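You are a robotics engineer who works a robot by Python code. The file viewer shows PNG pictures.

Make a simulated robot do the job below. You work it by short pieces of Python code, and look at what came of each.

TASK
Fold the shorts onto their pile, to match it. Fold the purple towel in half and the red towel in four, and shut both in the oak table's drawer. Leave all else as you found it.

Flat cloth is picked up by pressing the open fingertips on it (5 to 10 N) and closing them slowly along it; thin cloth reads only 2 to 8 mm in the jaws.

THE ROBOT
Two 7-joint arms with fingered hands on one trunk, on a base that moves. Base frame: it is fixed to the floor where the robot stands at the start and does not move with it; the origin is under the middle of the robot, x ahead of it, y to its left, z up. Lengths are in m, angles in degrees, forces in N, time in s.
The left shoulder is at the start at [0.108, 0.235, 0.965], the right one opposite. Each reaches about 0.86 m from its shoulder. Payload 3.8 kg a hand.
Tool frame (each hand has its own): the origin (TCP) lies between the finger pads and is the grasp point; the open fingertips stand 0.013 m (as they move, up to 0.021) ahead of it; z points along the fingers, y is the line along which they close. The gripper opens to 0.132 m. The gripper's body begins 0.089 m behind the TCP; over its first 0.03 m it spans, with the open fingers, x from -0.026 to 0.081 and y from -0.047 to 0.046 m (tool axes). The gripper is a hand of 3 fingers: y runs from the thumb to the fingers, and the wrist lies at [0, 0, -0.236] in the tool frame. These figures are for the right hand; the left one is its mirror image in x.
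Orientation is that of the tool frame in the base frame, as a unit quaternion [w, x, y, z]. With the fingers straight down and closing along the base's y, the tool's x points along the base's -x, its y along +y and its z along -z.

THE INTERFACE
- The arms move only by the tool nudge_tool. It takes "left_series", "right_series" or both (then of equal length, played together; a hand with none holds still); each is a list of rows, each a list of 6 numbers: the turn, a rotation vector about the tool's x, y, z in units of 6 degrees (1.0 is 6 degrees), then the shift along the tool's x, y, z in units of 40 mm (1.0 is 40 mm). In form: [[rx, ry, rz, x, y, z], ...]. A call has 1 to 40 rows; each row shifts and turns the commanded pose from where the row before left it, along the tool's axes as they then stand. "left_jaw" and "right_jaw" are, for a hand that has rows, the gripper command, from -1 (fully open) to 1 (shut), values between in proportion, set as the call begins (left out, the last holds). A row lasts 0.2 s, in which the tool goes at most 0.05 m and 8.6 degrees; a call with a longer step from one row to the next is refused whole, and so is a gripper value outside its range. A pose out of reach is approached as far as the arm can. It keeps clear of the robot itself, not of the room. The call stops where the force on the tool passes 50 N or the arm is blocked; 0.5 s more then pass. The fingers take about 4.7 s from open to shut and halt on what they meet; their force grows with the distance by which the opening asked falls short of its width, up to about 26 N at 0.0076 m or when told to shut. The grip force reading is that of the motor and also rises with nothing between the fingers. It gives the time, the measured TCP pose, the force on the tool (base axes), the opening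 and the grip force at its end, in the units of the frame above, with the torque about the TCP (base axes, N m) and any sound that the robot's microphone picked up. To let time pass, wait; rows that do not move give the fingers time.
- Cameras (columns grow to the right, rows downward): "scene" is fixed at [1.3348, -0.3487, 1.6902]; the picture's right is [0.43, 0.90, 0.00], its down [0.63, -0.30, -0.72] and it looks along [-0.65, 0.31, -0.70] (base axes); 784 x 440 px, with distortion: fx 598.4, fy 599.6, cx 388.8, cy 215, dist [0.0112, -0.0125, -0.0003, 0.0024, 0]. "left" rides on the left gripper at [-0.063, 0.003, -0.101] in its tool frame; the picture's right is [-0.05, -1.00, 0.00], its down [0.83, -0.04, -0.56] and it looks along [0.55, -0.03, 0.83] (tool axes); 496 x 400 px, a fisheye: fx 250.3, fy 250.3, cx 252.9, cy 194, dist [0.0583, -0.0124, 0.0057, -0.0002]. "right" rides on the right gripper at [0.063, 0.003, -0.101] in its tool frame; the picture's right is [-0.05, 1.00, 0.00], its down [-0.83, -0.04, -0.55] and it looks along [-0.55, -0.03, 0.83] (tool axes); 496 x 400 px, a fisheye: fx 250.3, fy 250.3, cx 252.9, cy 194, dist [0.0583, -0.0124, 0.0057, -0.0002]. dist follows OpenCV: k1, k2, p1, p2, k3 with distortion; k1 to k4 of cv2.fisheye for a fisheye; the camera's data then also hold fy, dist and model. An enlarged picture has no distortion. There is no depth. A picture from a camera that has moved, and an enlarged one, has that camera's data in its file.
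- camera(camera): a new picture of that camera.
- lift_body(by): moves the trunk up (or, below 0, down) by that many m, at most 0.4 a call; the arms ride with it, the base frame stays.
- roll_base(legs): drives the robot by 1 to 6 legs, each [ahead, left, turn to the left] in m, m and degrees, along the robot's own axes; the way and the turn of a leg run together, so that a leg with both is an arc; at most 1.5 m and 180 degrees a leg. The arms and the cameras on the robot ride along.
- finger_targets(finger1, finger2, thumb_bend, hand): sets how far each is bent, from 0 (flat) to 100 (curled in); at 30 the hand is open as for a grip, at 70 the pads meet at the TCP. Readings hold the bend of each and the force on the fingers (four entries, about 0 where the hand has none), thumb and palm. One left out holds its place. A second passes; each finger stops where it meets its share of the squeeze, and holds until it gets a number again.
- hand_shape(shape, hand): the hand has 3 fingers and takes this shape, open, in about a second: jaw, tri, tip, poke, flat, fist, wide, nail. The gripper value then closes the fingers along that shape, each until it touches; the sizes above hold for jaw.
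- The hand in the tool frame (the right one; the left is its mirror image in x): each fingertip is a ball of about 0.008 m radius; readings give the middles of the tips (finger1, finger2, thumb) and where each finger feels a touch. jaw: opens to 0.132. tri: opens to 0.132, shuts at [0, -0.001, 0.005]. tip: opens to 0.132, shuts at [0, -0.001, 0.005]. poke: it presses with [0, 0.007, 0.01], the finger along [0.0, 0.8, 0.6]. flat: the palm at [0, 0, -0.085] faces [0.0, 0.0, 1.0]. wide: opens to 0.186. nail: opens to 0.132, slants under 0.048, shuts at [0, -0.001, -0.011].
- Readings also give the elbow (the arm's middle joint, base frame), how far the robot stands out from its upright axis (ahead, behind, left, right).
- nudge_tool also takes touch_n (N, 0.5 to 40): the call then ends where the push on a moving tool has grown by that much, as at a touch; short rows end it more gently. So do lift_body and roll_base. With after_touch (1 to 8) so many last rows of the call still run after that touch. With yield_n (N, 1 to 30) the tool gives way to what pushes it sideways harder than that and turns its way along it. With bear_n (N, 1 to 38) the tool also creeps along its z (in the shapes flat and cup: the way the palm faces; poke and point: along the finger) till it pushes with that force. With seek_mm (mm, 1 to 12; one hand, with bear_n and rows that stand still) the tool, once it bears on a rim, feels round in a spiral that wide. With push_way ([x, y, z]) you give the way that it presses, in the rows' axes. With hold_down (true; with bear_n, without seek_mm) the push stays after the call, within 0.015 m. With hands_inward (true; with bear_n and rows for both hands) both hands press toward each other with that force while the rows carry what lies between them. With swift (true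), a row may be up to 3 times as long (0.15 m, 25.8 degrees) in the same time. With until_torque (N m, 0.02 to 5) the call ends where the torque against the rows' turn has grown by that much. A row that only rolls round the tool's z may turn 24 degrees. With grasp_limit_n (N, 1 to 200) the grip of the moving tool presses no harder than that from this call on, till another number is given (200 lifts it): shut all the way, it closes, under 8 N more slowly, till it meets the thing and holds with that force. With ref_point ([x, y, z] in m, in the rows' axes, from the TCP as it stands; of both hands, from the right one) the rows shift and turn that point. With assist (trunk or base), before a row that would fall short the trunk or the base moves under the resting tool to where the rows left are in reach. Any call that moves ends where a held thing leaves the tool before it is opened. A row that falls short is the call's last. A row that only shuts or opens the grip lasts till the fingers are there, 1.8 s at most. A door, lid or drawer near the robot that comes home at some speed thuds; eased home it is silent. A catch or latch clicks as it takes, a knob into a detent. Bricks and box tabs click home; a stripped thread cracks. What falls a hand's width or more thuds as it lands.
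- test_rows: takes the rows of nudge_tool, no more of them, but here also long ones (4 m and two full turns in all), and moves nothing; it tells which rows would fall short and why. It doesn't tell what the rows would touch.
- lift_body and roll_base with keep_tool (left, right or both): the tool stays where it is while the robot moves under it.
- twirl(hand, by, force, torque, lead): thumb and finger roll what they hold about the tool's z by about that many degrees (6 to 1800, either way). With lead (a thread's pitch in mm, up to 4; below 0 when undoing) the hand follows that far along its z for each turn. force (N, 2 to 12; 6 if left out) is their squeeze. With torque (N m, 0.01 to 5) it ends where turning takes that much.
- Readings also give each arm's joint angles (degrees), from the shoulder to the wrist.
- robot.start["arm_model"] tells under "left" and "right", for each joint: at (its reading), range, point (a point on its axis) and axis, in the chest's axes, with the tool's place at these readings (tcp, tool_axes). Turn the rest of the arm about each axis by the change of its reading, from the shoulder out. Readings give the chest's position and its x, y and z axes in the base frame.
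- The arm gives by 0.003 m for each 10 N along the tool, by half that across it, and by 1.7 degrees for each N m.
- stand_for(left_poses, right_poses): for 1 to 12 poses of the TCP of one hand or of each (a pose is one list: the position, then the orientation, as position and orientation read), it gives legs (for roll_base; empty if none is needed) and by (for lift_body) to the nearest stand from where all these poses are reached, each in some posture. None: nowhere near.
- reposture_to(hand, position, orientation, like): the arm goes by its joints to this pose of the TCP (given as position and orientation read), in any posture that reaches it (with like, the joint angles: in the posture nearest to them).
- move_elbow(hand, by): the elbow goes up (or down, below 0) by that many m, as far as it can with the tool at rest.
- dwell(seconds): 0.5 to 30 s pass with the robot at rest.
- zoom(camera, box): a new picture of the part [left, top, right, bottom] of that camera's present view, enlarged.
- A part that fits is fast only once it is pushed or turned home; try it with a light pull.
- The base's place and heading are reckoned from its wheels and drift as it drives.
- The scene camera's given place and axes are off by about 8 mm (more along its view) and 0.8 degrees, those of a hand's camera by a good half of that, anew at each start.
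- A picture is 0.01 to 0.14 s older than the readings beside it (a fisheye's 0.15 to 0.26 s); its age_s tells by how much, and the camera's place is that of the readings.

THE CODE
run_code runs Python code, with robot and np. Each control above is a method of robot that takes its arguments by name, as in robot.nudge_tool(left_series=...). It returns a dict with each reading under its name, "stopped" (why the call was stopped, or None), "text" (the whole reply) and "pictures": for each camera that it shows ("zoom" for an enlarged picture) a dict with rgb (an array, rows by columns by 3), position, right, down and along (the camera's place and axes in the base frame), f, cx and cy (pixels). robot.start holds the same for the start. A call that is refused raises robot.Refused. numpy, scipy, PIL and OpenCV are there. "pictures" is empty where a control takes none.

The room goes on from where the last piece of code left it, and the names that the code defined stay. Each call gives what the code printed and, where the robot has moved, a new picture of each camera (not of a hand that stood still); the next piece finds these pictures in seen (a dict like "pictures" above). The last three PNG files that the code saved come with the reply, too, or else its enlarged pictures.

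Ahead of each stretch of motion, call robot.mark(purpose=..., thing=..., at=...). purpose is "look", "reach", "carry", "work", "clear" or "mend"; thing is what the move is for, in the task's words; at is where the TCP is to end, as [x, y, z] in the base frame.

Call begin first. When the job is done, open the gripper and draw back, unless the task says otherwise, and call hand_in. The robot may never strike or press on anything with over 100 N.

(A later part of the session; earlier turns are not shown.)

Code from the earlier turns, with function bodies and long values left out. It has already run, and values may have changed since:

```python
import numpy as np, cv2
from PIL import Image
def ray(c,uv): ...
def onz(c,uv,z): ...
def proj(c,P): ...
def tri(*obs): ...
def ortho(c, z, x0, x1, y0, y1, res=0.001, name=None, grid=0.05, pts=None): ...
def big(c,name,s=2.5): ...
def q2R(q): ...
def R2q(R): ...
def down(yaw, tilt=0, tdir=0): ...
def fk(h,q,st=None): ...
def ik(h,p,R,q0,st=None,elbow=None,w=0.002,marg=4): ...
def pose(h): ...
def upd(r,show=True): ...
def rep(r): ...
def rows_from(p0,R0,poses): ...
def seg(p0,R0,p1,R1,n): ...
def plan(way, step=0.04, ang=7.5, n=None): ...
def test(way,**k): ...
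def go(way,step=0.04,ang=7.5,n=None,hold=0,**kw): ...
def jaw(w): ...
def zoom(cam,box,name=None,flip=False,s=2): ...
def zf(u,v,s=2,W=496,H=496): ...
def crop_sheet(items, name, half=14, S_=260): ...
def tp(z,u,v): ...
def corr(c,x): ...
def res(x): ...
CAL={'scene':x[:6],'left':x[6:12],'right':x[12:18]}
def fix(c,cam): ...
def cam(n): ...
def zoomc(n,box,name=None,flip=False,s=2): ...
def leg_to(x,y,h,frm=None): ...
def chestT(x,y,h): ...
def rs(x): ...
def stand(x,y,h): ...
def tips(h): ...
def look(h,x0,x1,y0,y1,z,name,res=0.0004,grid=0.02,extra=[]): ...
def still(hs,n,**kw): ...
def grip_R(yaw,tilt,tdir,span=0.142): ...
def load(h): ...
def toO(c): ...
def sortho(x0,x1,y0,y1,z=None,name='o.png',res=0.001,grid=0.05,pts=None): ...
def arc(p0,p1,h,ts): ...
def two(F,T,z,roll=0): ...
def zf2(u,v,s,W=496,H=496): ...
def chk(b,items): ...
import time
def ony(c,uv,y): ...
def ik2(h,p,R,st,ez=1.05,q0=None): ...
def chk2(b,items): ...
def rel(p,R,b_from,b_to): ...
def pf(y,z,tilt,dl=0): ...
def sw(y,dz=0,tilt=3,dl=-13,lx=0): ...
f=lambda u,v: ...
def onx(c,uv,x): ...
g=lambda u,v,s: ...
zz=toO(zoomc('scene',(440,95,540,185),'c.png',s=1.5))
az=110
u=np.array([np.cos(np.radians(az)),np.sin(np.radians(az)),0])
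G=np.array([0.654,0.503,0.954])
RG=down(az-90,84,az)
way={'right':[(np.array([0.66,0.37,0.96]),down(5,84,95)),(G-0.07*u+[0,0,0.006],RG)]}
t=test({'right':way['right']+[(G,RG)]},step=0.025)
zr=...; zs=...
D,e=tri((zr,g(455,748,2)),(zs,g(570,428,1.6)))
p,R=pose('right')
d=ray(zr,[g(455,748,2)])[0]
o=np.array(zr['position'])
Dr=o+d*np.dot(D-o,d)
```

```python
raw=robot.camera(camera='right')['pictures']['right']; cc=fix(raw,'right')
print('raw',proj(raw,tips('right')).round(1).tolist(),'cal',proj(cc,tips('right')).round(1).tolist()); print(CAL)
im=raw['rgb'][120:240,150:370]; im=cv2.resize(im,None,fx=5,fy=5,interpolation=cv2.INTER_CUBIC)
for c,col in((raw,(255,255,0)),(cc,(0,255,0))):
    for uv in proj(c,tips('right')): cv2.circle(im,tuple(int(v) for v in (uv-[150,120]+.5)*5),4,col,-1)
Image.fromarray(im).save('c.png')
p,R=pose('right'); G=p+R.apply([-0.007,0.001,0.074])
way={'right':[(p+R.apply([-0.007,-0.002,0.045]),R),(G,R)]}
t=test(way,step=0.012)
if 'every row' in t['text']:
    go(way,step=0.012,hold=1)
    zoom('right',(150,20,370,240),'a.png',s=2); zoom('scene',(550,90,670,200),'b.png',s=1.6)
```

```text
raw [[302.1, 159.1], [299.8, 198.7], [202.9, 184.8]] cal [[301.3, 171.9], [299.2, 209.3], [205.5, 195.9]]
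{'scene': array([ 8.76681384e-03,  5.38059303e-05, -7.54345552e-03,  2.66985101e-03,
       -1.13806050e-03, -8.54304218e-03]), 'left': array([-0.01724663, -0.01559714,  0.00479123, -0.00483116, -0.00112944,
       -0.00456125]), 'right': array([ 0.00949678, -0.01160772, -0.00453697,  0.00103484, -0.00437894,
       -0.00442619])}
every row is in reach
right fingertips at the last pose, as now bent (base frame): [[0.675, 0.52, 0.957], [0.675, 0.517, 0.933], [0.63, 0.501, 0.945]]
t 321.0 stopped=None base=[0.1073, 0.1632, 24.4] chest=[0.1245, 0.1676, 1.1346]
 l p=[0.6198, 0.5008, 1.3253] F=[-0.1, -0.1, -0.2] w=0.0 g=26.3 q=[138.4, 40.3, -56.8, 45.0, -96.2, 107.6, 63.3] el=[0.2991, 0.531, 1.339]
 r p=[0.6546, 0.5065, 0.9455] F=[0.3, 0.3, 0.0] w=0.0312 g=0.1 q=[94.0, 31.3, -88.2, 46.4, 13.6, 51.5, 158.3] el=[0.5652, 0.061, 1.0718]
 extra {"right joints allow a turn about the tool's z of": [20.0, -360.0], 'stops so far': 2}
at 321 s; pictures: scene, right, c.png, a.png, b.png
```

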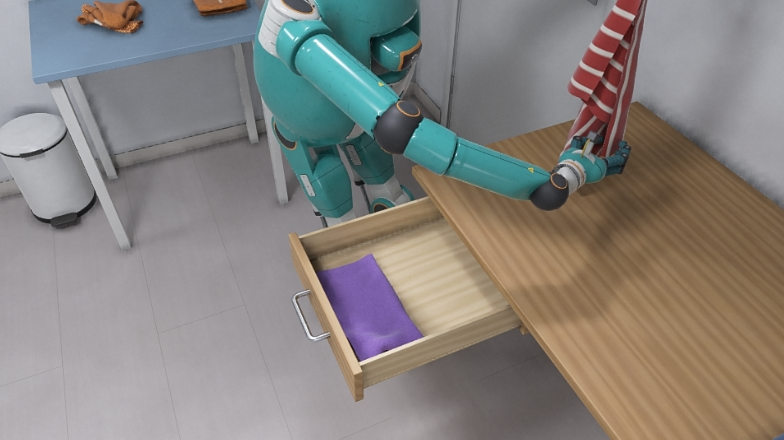

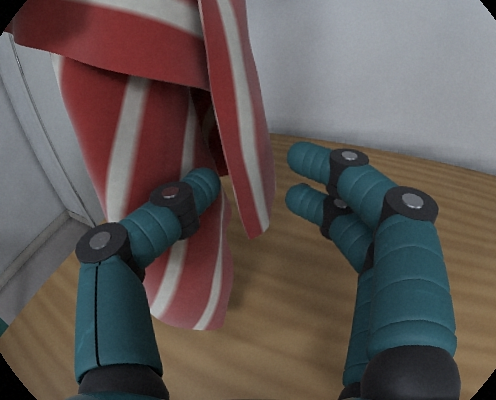

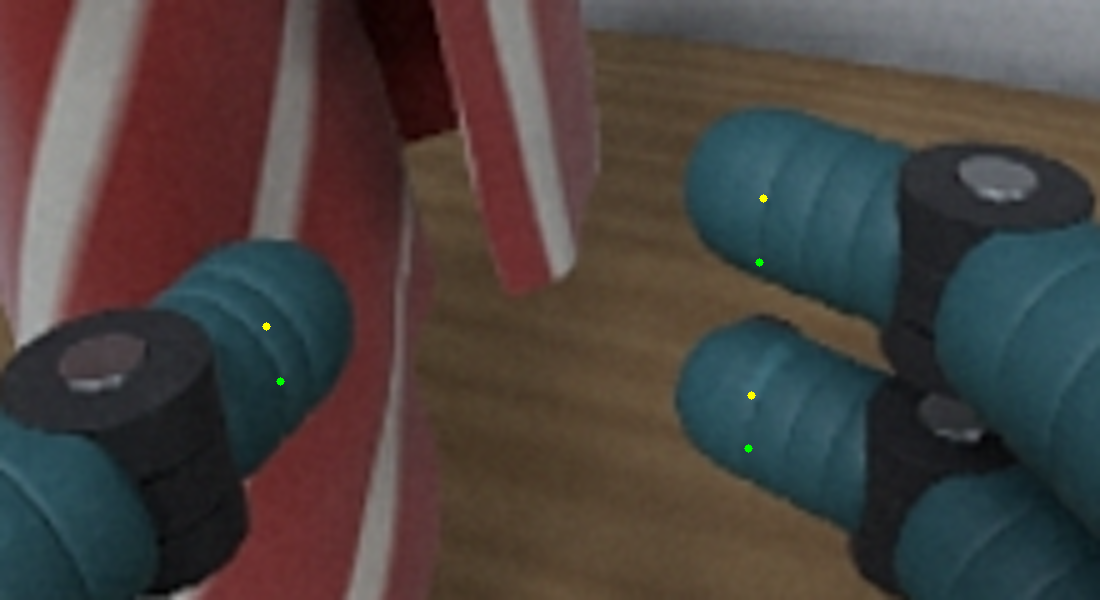

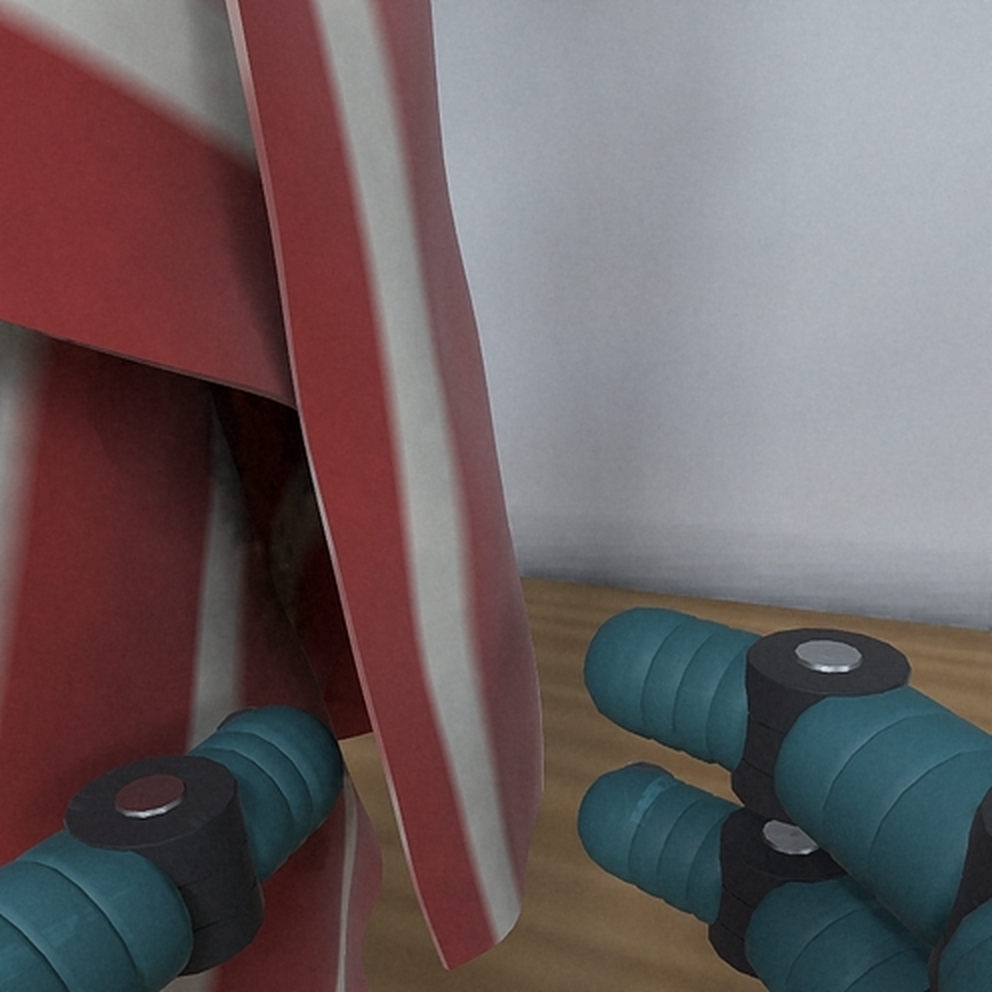

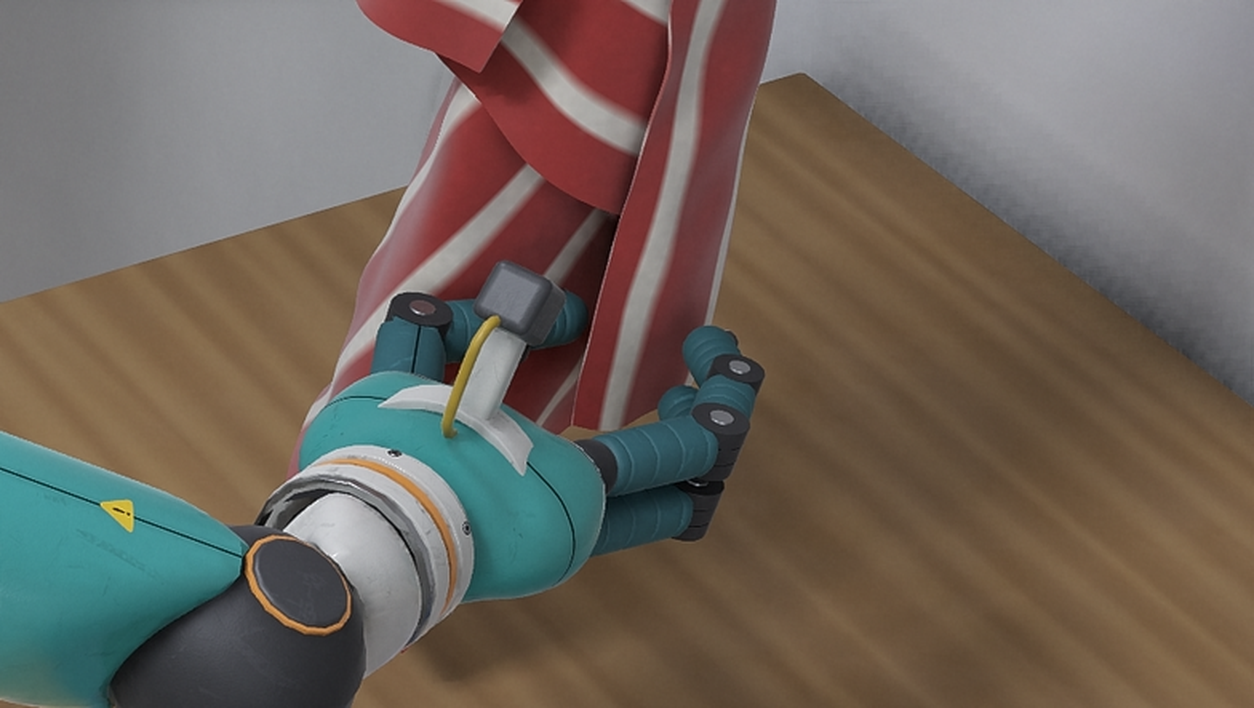

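```python
CAL0=dict(CAL); CAL['right']=np.zeros(6)
still(['right'],7,right_jaw=1)
zoom('right',(150,20,370,240),'a.png',s=2)
raw=robot.camera(camera='left')['pictures']['left']; cc=fix(raw,'left')
im=raw['rgb'][120:240,150:370]; im=cv2.resize(np.clip(im*1.6,0,255).astype(np.uint8),None,fx=5,fy=5,interpolation=cv2.INTER_CUBIC)
for c,col in((raw,(255,255,0)),(cc,(0,255,0))):
    for uv in proj(c,tips('left')): cv2.circle(im,tuple(int(v) for v in (uv-[150,120]+.5)*5),4,col,-1)
Image.fromarray(im).save('c.png')
print(np.linalg.norm(pose('left')[0]-pose('right')[0]), np.linalg.norm(tips('left').mean(0)-tips('right').mean(0)))
```

```text
t 324.4 stopped=None base=[0.1073, 0.1632, 24.4] chest=[0.1245, 0.1675, 1.1346]
 l p=[0.6198, 0.5007, 1.3253] F=[-0.2, -0.4, -0.3] w=0.0 g=25.9 q=[138.4, 40.3, -56.8, 45.0, -96.2, 107.6, 63.3] el=[0.2991, 0.531, 1.339]
 r p=[0.6547, 0.506, 0.9454] F=[0.4, 0.3, 0.3] w=0.0 g=26.1 q=[94.0, 31.4, -88.2, 46.5, 13.6, 51.5, 158.3] el=[0.5652, 0.061, 1.0718]
 extra {'left_mean force': [-0.16, 0.03, -0.24], 'right_mean force': [0.35, 0.42, 0.08], "right joints allow a turn about the tool's z of": [20.0, -360.0], 'stops so far': 2}
0.38153651201425 0.37613587973906143
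at 324 s; pictures: scene, right, a.png, c.png
```

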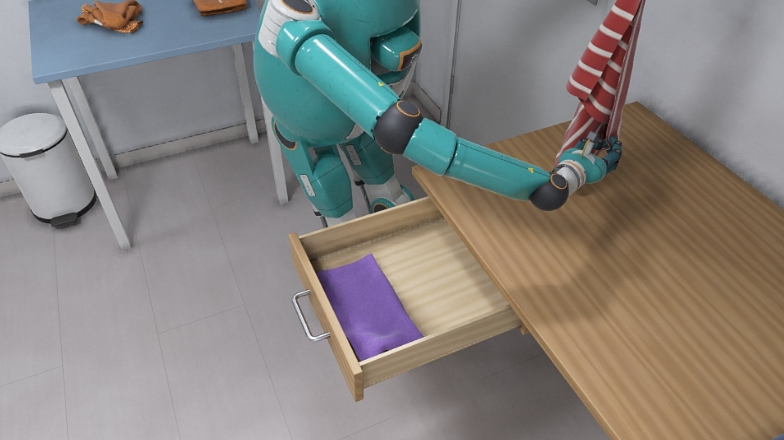

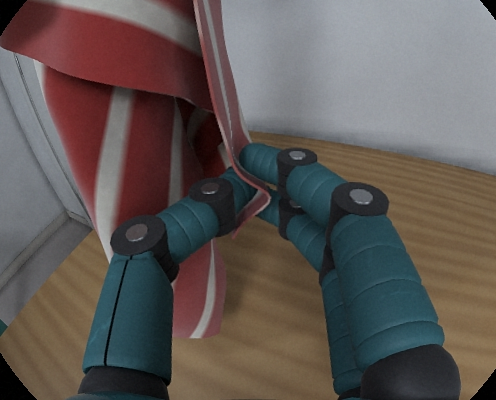

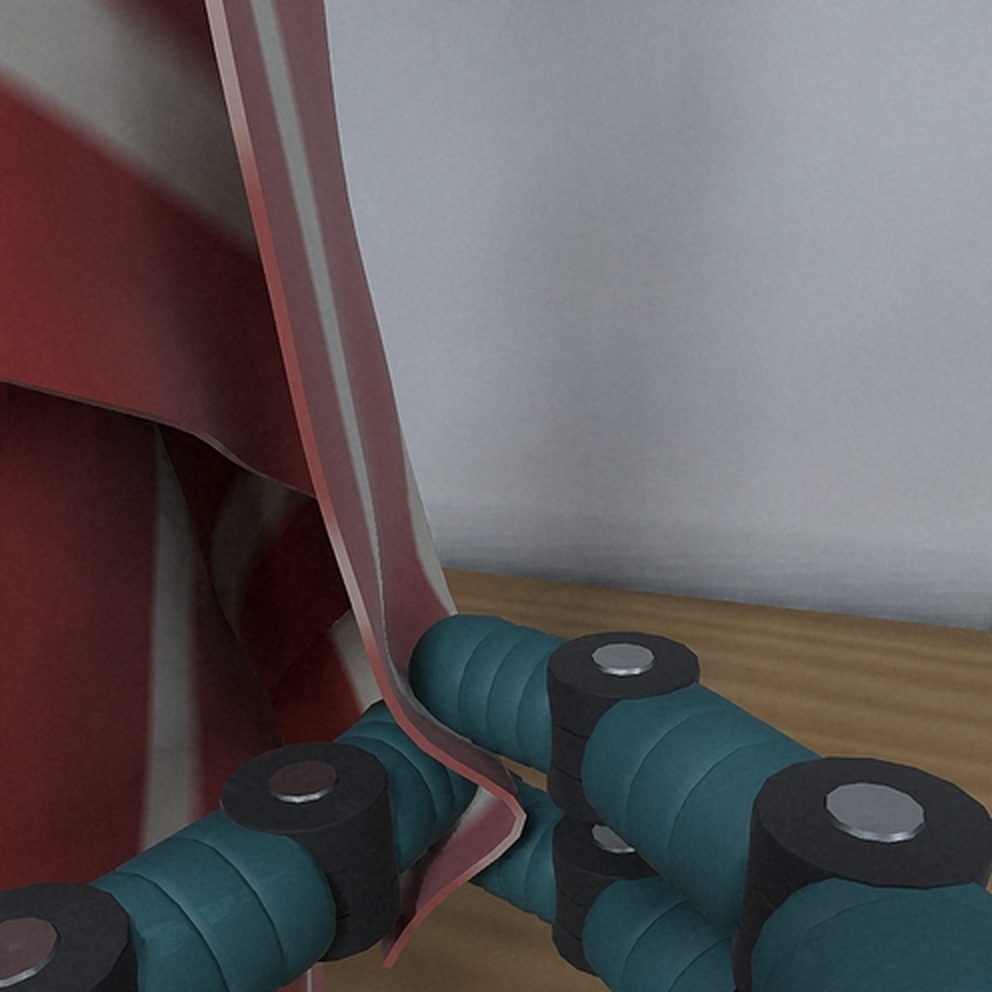

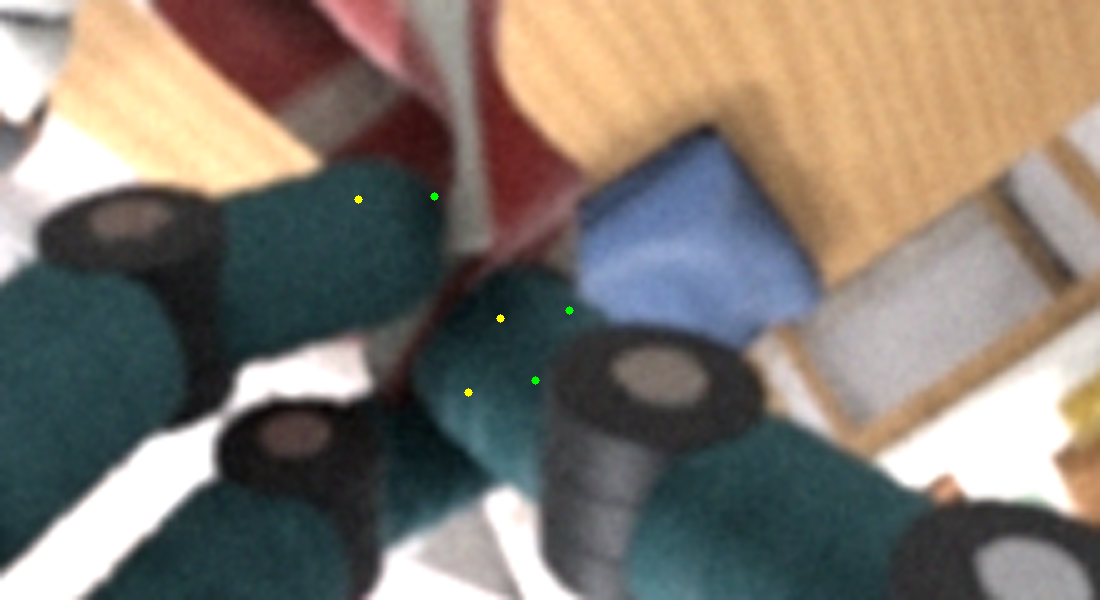

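```python
CAL['left']=np.zeros(6)
way={'left':[(np.array([0.605,0.535,1.315]),down(170,26,10)),(np.array([0.575,0.61,1.255]),down(100,26,15)),(np.array([0.54,0.655,1.14]),down(24,25,24))],
     'right':[(np.array([0.665,0.44,0.98]),down(-20,80,70)),(np.array([0.675,0.37,1.05]),down(-15,55,50)),(np.array([0.685,0.33,1.17]),down(24,35,30))]}
t=test(way,step=0.025)
```

```text
every row is in reach
left fingertips at the last pose, as now bent (base frame): [[0.558, 0.649, 1.144], [0.54, 0.667, 1.135], [0.541, 0.654, 1.138]]
right fingertips at the last pose, as now bent (base frame): [[0.684, 0.343, 1.167], [0.695, 0.321, 1.166], [0.682, 0.329, 1.164]]
at 324 s; pictures: scene
```

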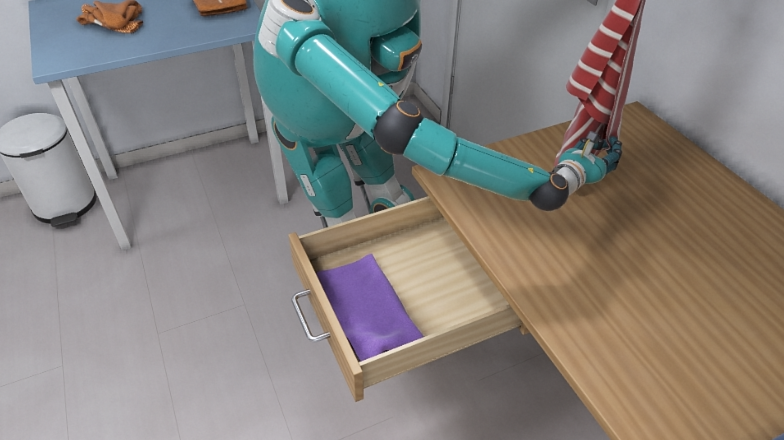

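```python
robot.mark(purpose='work',thing='red towel',at=[0.685,0.33,1.17])
go(way,step=0.025,hold=4)
zoom('scene',(470,0,710,240),'b.png',s=1.6)
big(cam('left'),'a.png',2); big(cam('right'),'c.png',2)
```

```text
t 331.1 stopped=None base=[0.1073, 0.1632, 24.4] chest=[0.1241, 0.1671, 1.1353]
 l p=[0.5387, 0.6536, 1.1393] F=[0.2, -0.3, 0.0] w=0.0 g=26.5 q=[111.2, 73.7, -60.0, 90.1, -92.3, 93.4, -137.2] el=[0.1832, 0.6899, 1.2378]
 r p=[0.6845, 0.33, 1.17] F=[0.0, 0.6, -0.5] w=0.0 g=26.0 q=[129.2, 56.1, -76.1, 92.8, 85.2, -83.3, 67.3] el=[0.5501, -0.029, 1.297]
 extra {'left_mean force': [0.05, -0.28, 0.02], 'right_mean force': [0.05, 0.46, -0.32], "left joints allow a turn about the tool's z of": [30.0, -310.0], "right joints allow a turn about the tool's z of": [100.0, -230.0], 'stops so far': 2}
at 332 s; pictures: scene, right, left, b.png, a.png, c.png
```

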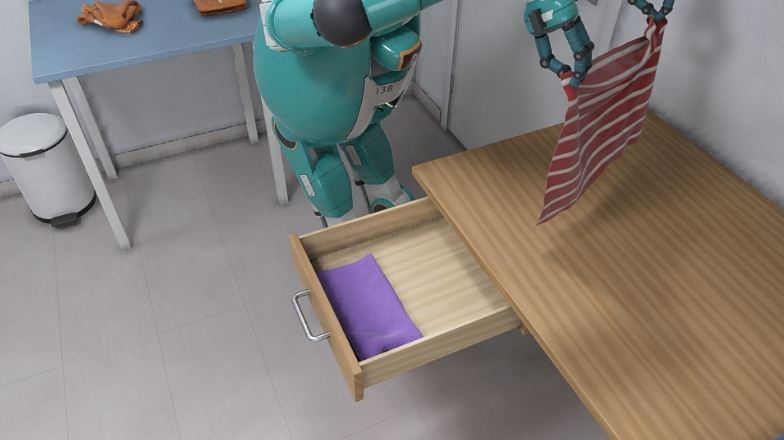

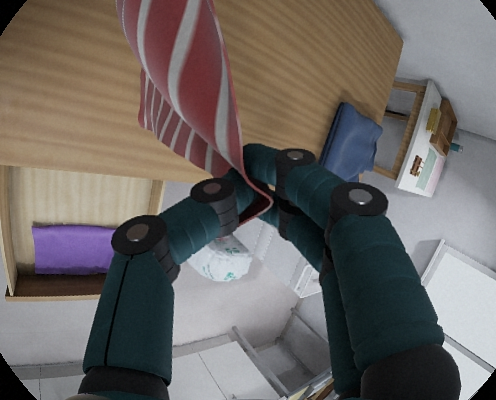

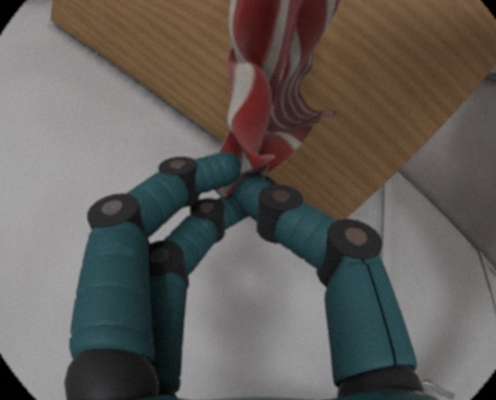

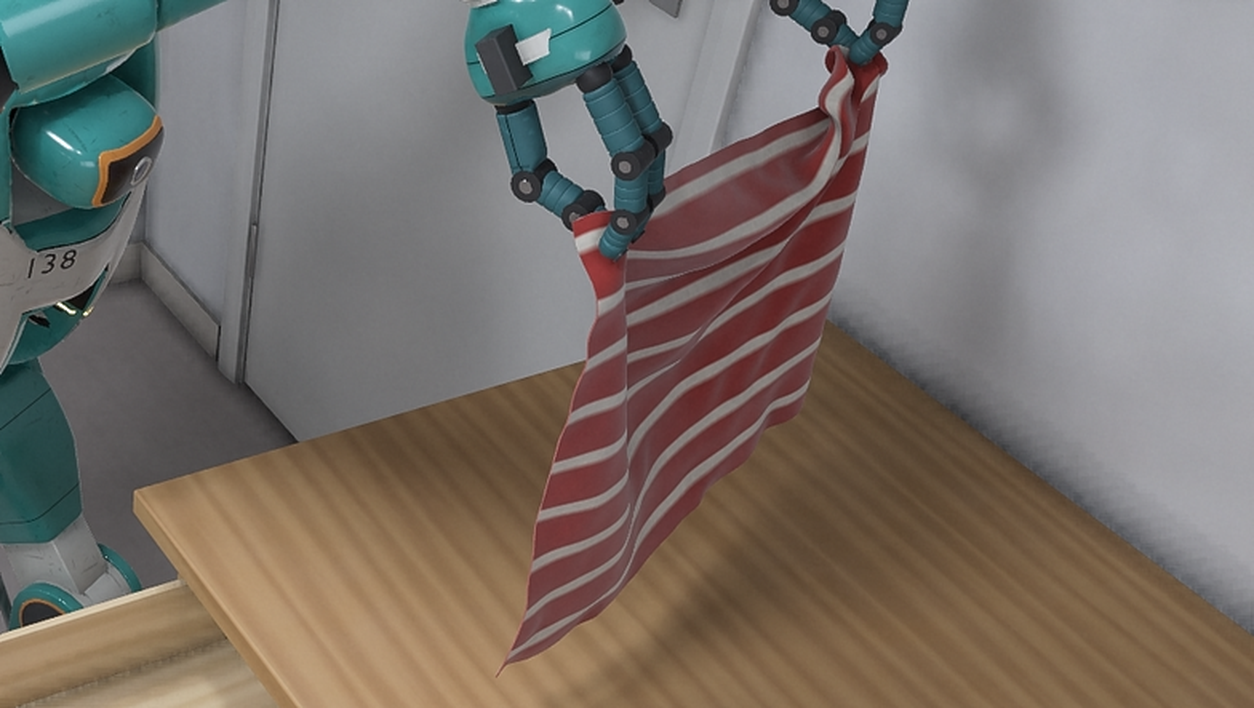

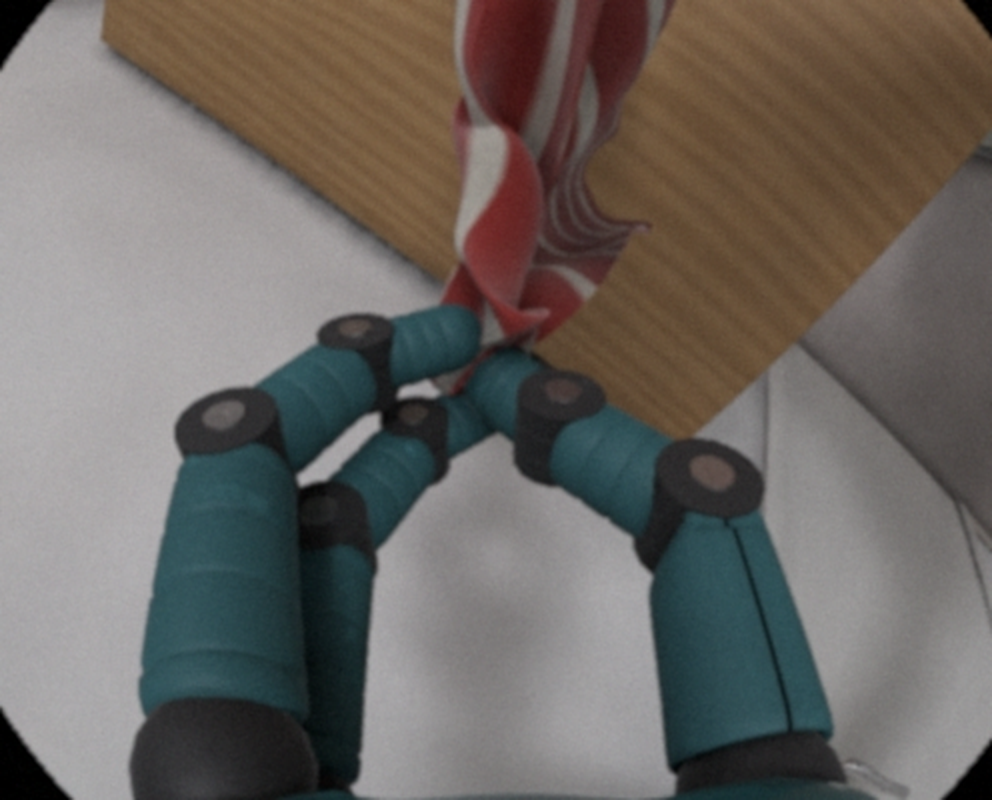

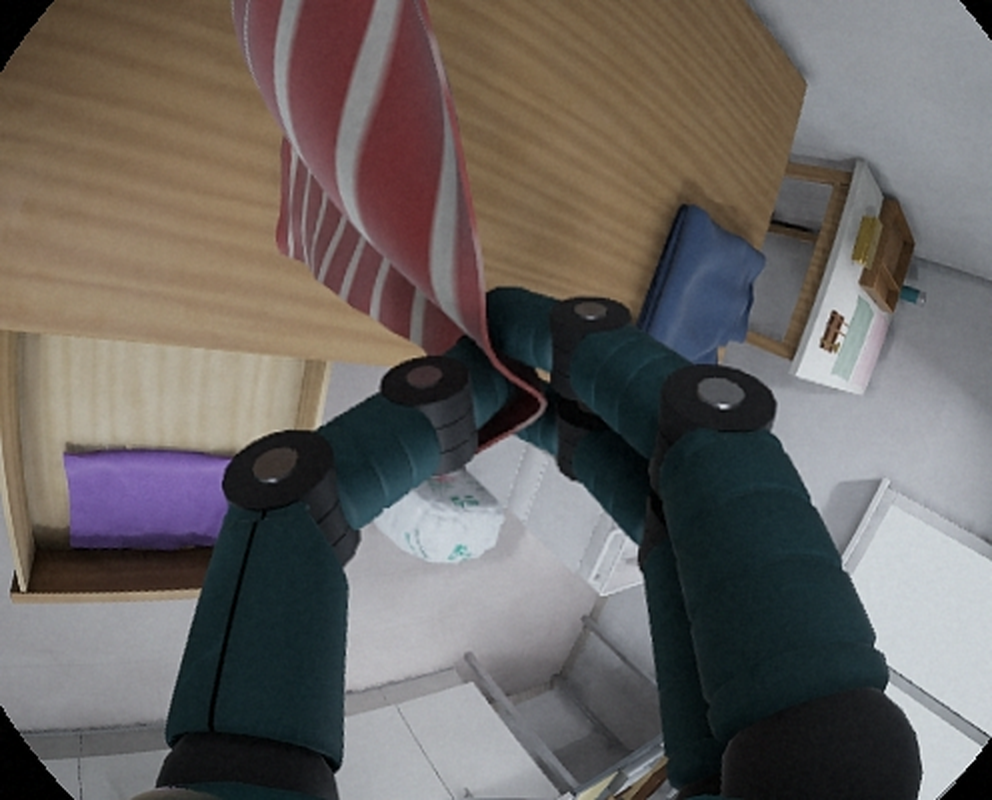

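```python
z=zoom('scene',(625,0,685,60)); Image.fromarray(np.clip(z['rgb']*1.5,0,255).astype(np.uint8)).resize((1176,660),Image.LANCZOS).save('b.png')
z=zoom('left',(180,20,360,200)); Image.fromarray(np.clip(z['rgb']*1.7,0,255).astype(np.uint8)).resize((992,992),Image.LANCZOS).save('a.png')
zs=toO(zoomc('scene',(470,0,710,240)))
cr=cam('right'); cl=cam('left')
print('E',tri((zs,g(497,677,1.6)),(cr,g(277,247,2))),'Bp',tri((zs,g(803,408,1.6)),(cl,g(650,228,2))))
```

```text
E (array([0.6963, 0.3117, 0.8196]), [0.0013, 0.0013]) Bp (array([0.5491, 0.7019, 0.8294]), [0.0162, 0.0162])
at 333 s; pictures: b.png, a.png
```

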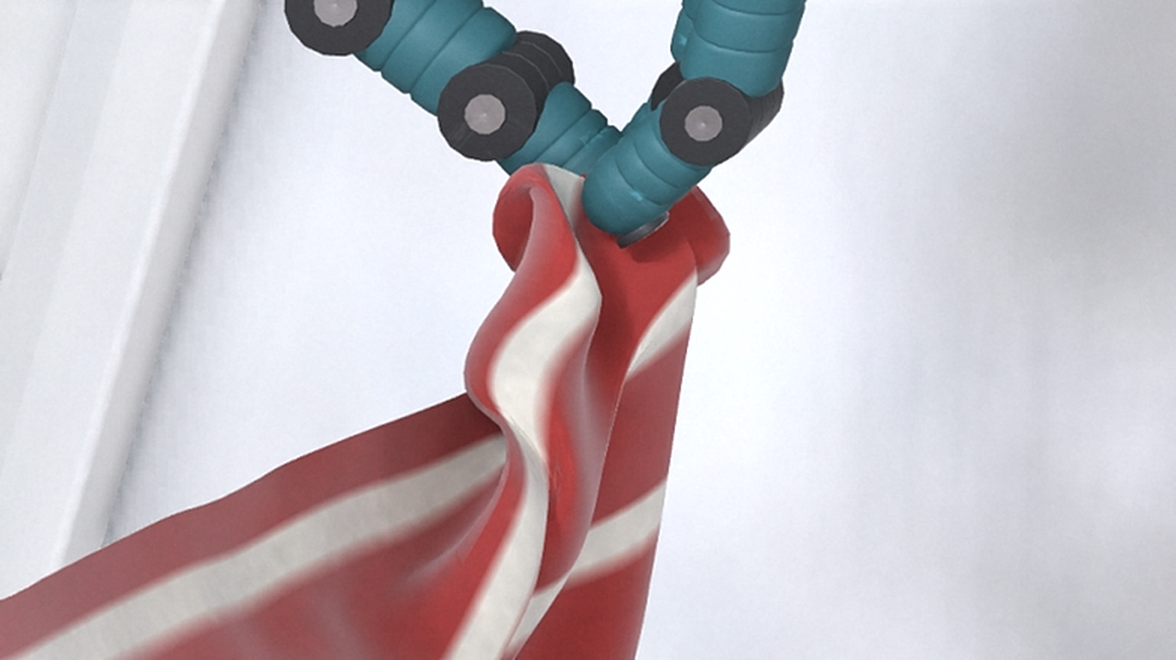

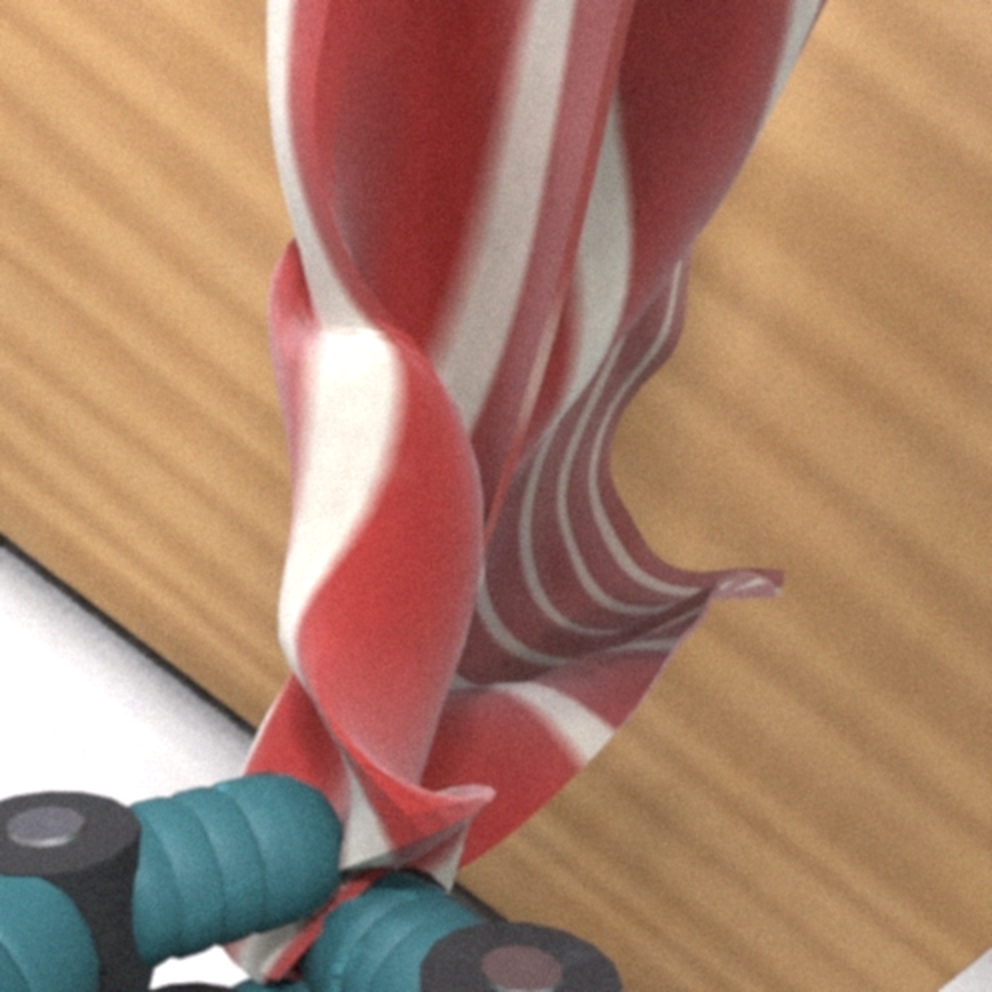

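```python
way={'left':[(np.array([0.565,0.585,1.055]),down(34,45,-25)),(np.array([0.62,0.425,1.01]),down(45,80,-45))],
     'right':[(np.array([0.675,0.335,1.28]),down(24,43,27)),(np.array([0.66,0.34,1.37]),down(24,50,24))]}
t=test(way,step=0.022)
if 'every row' in t['text']:
    robot.mark(purpose='mend',thing='red towel',at=[0.62,0.425,1.01])
    go(way,step=0.022,hold=2)
    zoom('scene',(450,0,690,240),'b.png',s=1.6)
    big(cam('left'),'a.png',2)
```

```text
every row is in reach
left fingertips at the last pose, as now bent (base frame): [[0.633, 0.432, 1.022], [0.627, 0.426, 0.997], [0.623, 0.425, 1.01]]
right fingertips at the last pose, as now bent (base frame): [[0.661, 0.353, 1.367], [0.671, 0.332, 1.368], [0.661, 0.34, 1.364]]
t 336.6 stopped=None base=[0.1073, 0.1632, 24.4] chest=[0.1245, 0.1672, 1.1348]
 l p=[0.6194, 0.4248, 1.0103] F=[-0.2, 0.1, 0.9] w=0.0 g=26.0 q=[63.9, 57.8, -41.4, 100.5, -58.5, 26.9, -141.0] el=[0.174, 0.686, 1.0239]
 r p=[0.6613, 0.3401, 1.3704] F=[0.2, 0.2, -1.0] w=0.0 g=26.5 q=[147.9, 49.2, -73.8, 75.7, 82.5, -92.9, 57.7] el=[0.494, 0.006, 1.3772]
 extra {'left_mean force': [-0.01, -0.15, 0.76], 'right_mean force': [0.3, 0.42, -0.82], "left joints allow a turn about the tool's z of": [40.0, -360.0], "right joints allow a turn about the tool's z of": [110.0, -230.0], 'stops so far': 2}
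at 337 s; pictures: scene, right, left, b.png, a.png
```

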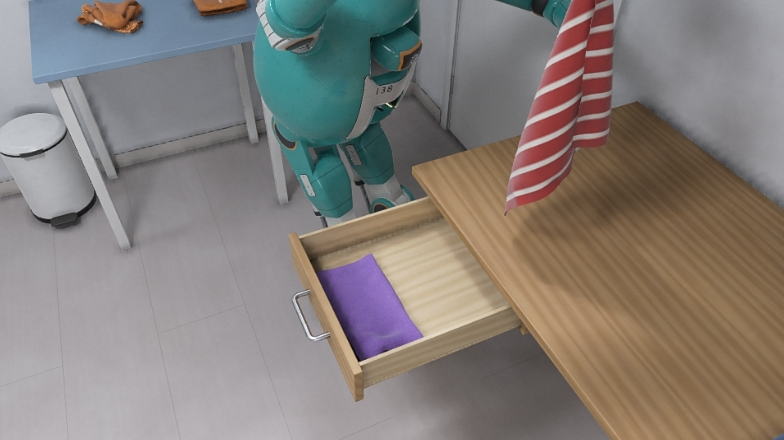

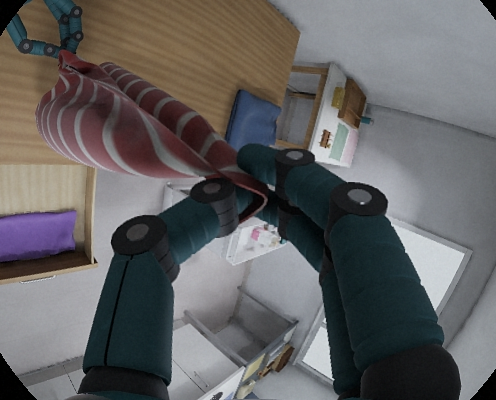

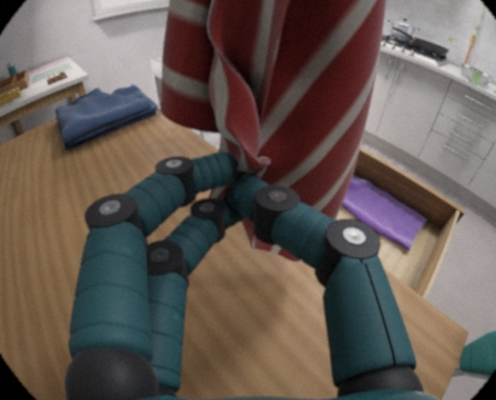

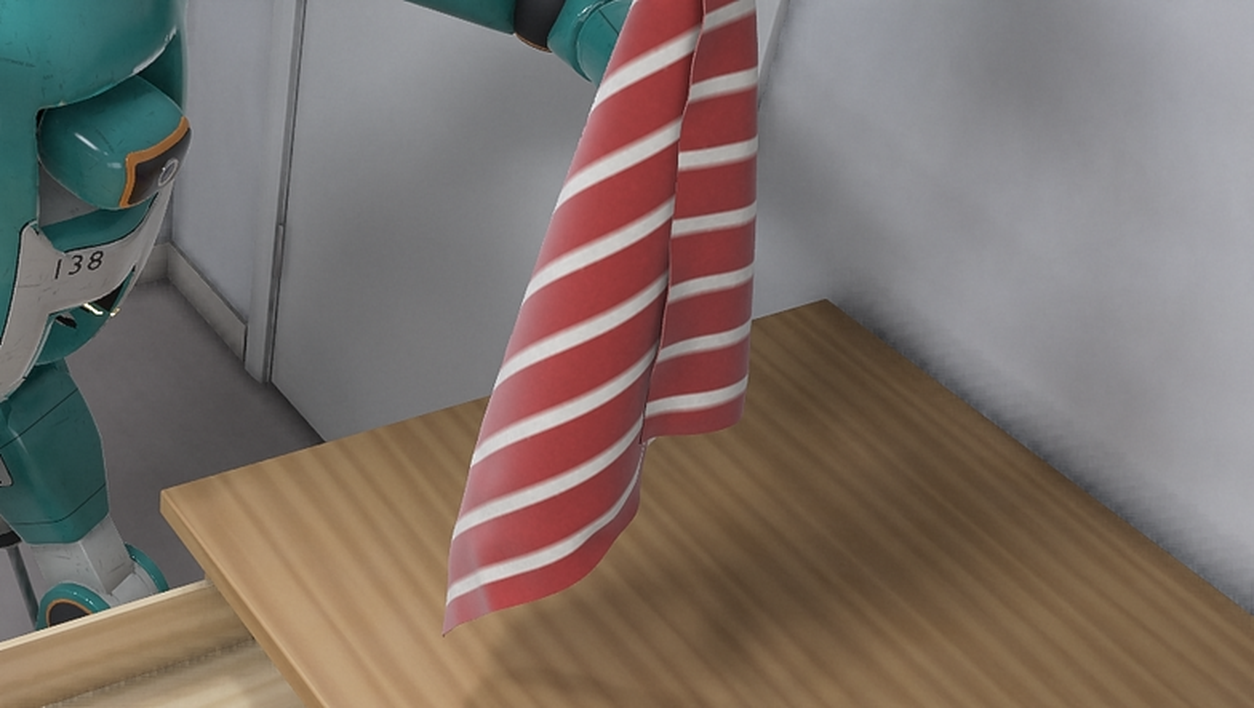

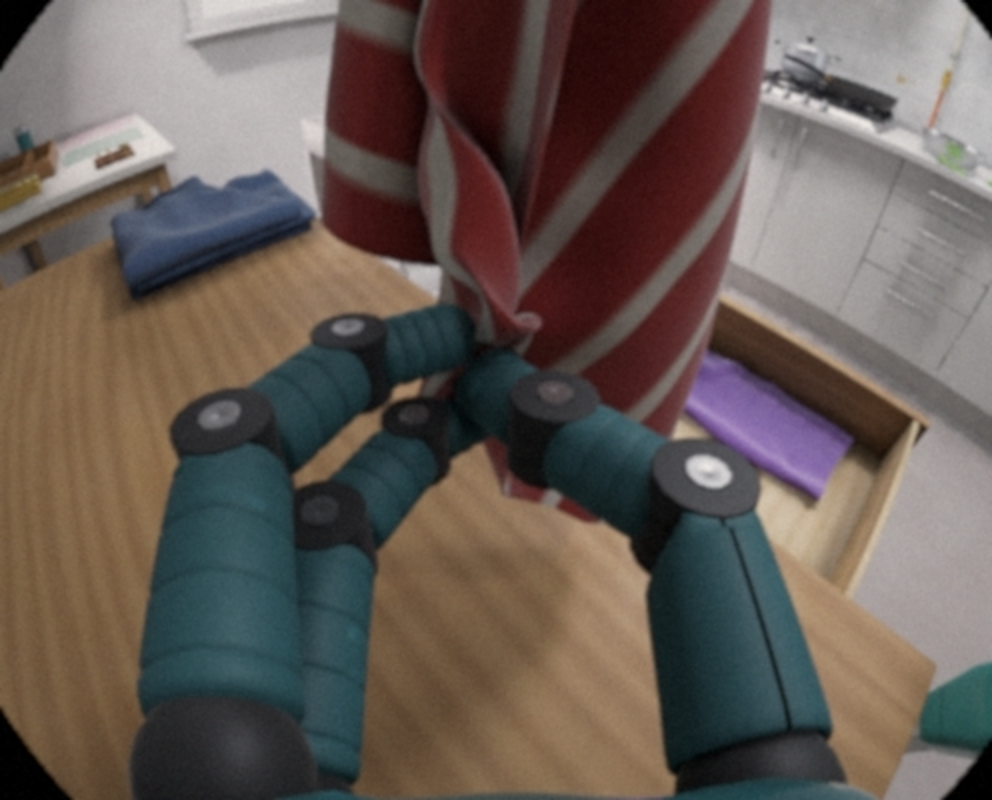

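```python
p,R=pose('left')
go({'left':[(p+R.apply([0,0,0.003]),R),(p+R.apply([0,0,-0.04])-[0,0,0.025],R)]},n=[3,4],hold=5,left_jaw=jaw(0.04))
time.sleep(2.5)
big(cam('left'),'a.png',2); zoom('right',(10,10,190,190),'c.png',s=1.8); zoom('scene',(470,0,690,230),'b.png',s=1.3)
```

```text
t 341.1 stopped=None base=[0.1073, 0.1632, 24.4] chest=[0.1241, 0.1671, 1.1355]
 l p=[0.5913, 0.4521, 0.9925] F=[-0.1, 0.1, 0.4] w=0.0393 g=0.0 q=[56.1, 60.3, -36.1, 102.1, -53.9, 29.8, -148.0] el=[0.1381, 0.6929, 1.0119]
 r p=[0.6613, 0.3399, 1.3703] F=[0.2, 0.6, -0.6] w=0.0 g=26.7 q=[147.7, 49.3, -73.8, 75.8, 82.5, -92.8, 57.8] el=[0.493, 0.0051, 1.3771]
 extra {'left_mean force': [-0.16, 0.17, 0.53], 'right_mean force': [0.22, 0.53, -0.63], "left joints allow a turn about the tool's z of": [30.0, -360.0], 'stops so far': 2}
at 344 s; pictures: scene, left, a.png, c.png, b.png
```

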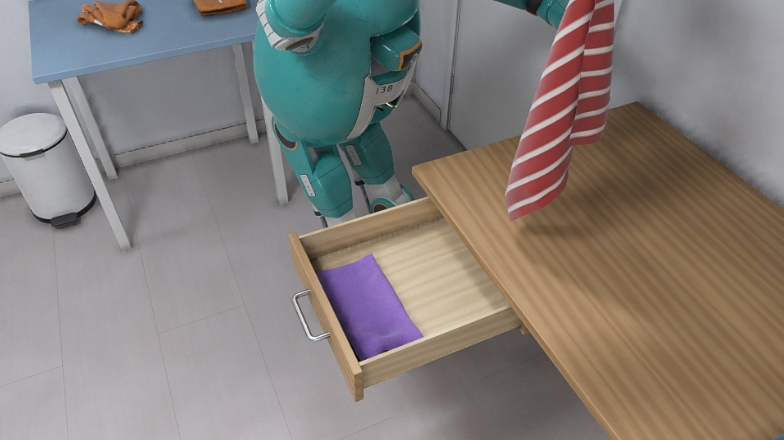

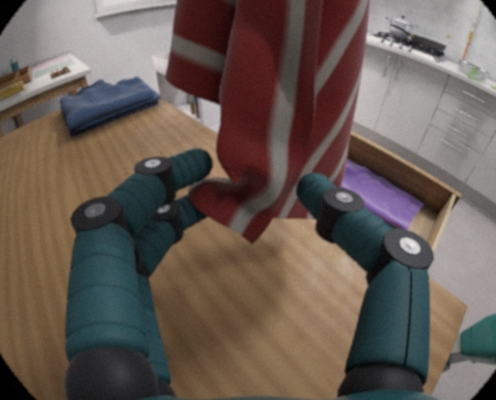

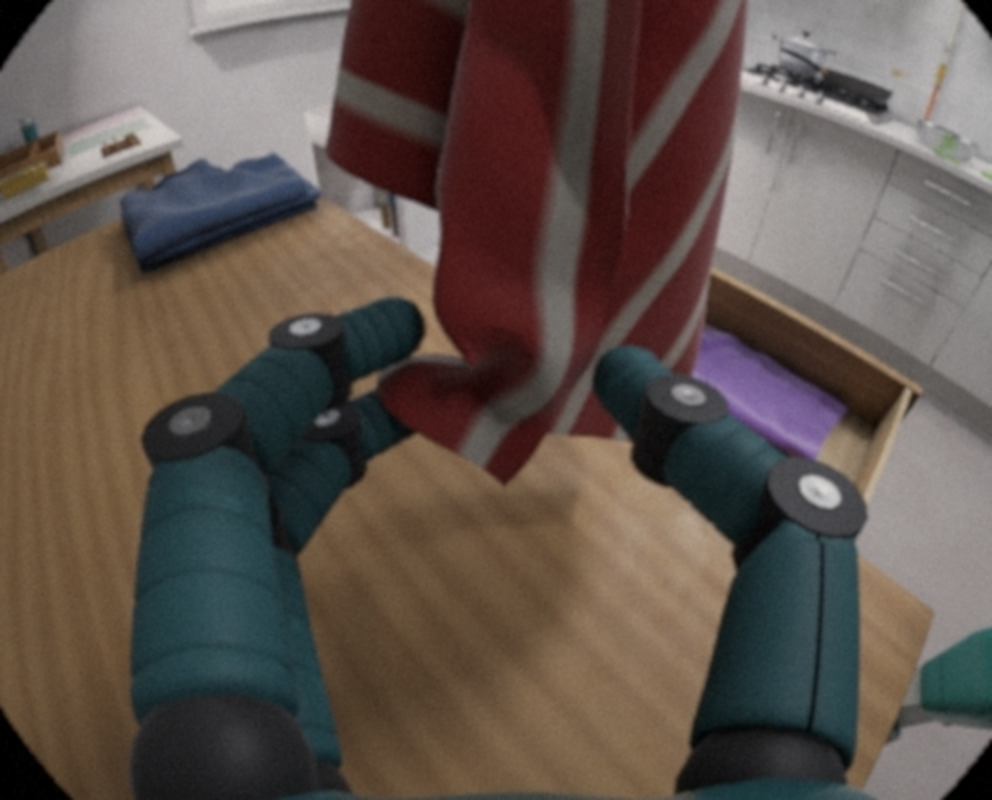

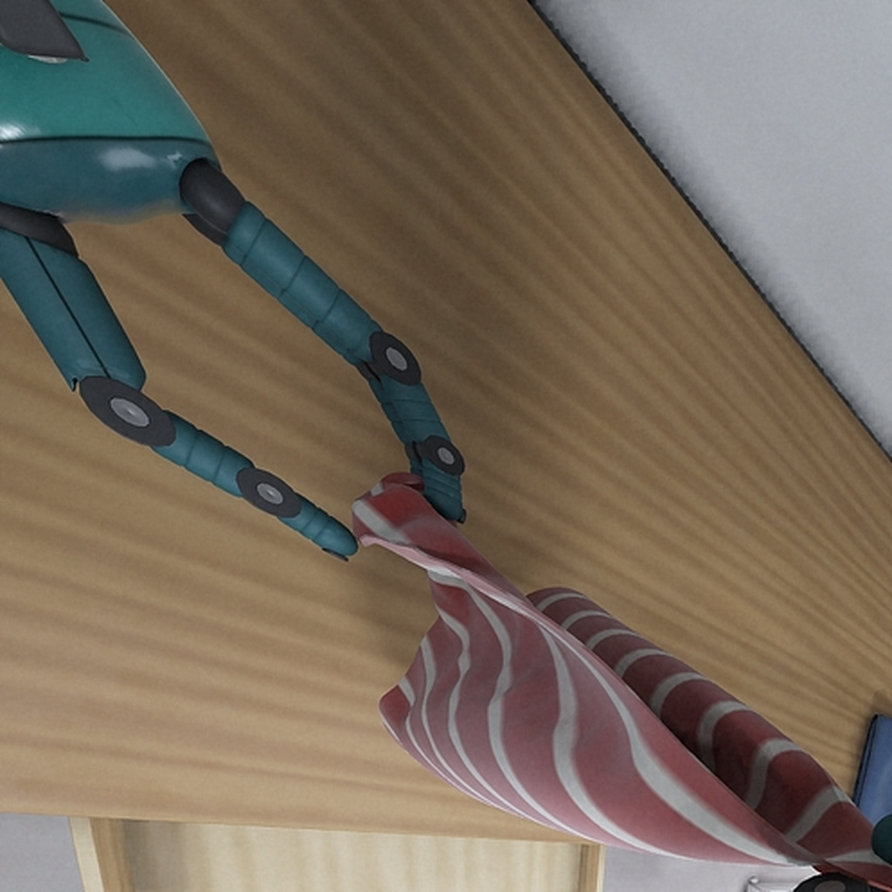

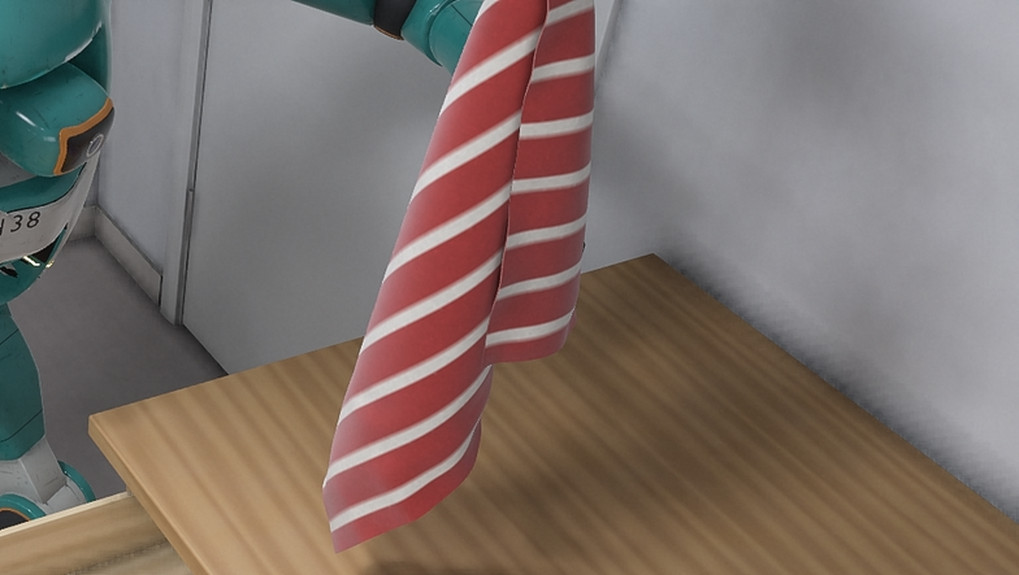

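```python
p,R=pose('left')
go({'left':[(p+R.apply([0,0,-0.035])-[0,0,0.03],R)]},n=4,hold=6)
time.sleep(2.5)
big(cam('left'),'a.png',2); zr=zoomc('right',(10,10,190,190),'c.png',s=2)
```

```text
t 346.2 stopped=None base=[0.1073, 0.1632, 24.4] chest=[0.1241, 0.1671, 1.1355]
 l p=[0.5672, 0.4763, 0.9682] F=[-0.3, 0.0, 0.2] w=0.0393 g=0.1 q=[48.5, 60.8, -30.6, 101.9, -50.8, 33.5, -154.7] el=[0.1081, 0.6922, 0.996]
 r p=[0.6613, 0.3399, 1.3704] F=[0.0, 0.5, -0.7] w=0.0 g=26.1 q=[147.7, 49.3, -73.8, 75.8, 82.5, -92.8, 57.8] el=[0.493, 0.0051, 1.3771]
 extra {'left_mean force': [-0.04, -0.11, 0.46], 'right_mean force': [0.14, 0.52, -0.71], "left joints allow a turn about the tool's z of": [30.0, -360.0], 'stops so far': 2}
at 349 s; pictures: scene, left, a.png, c.png
```

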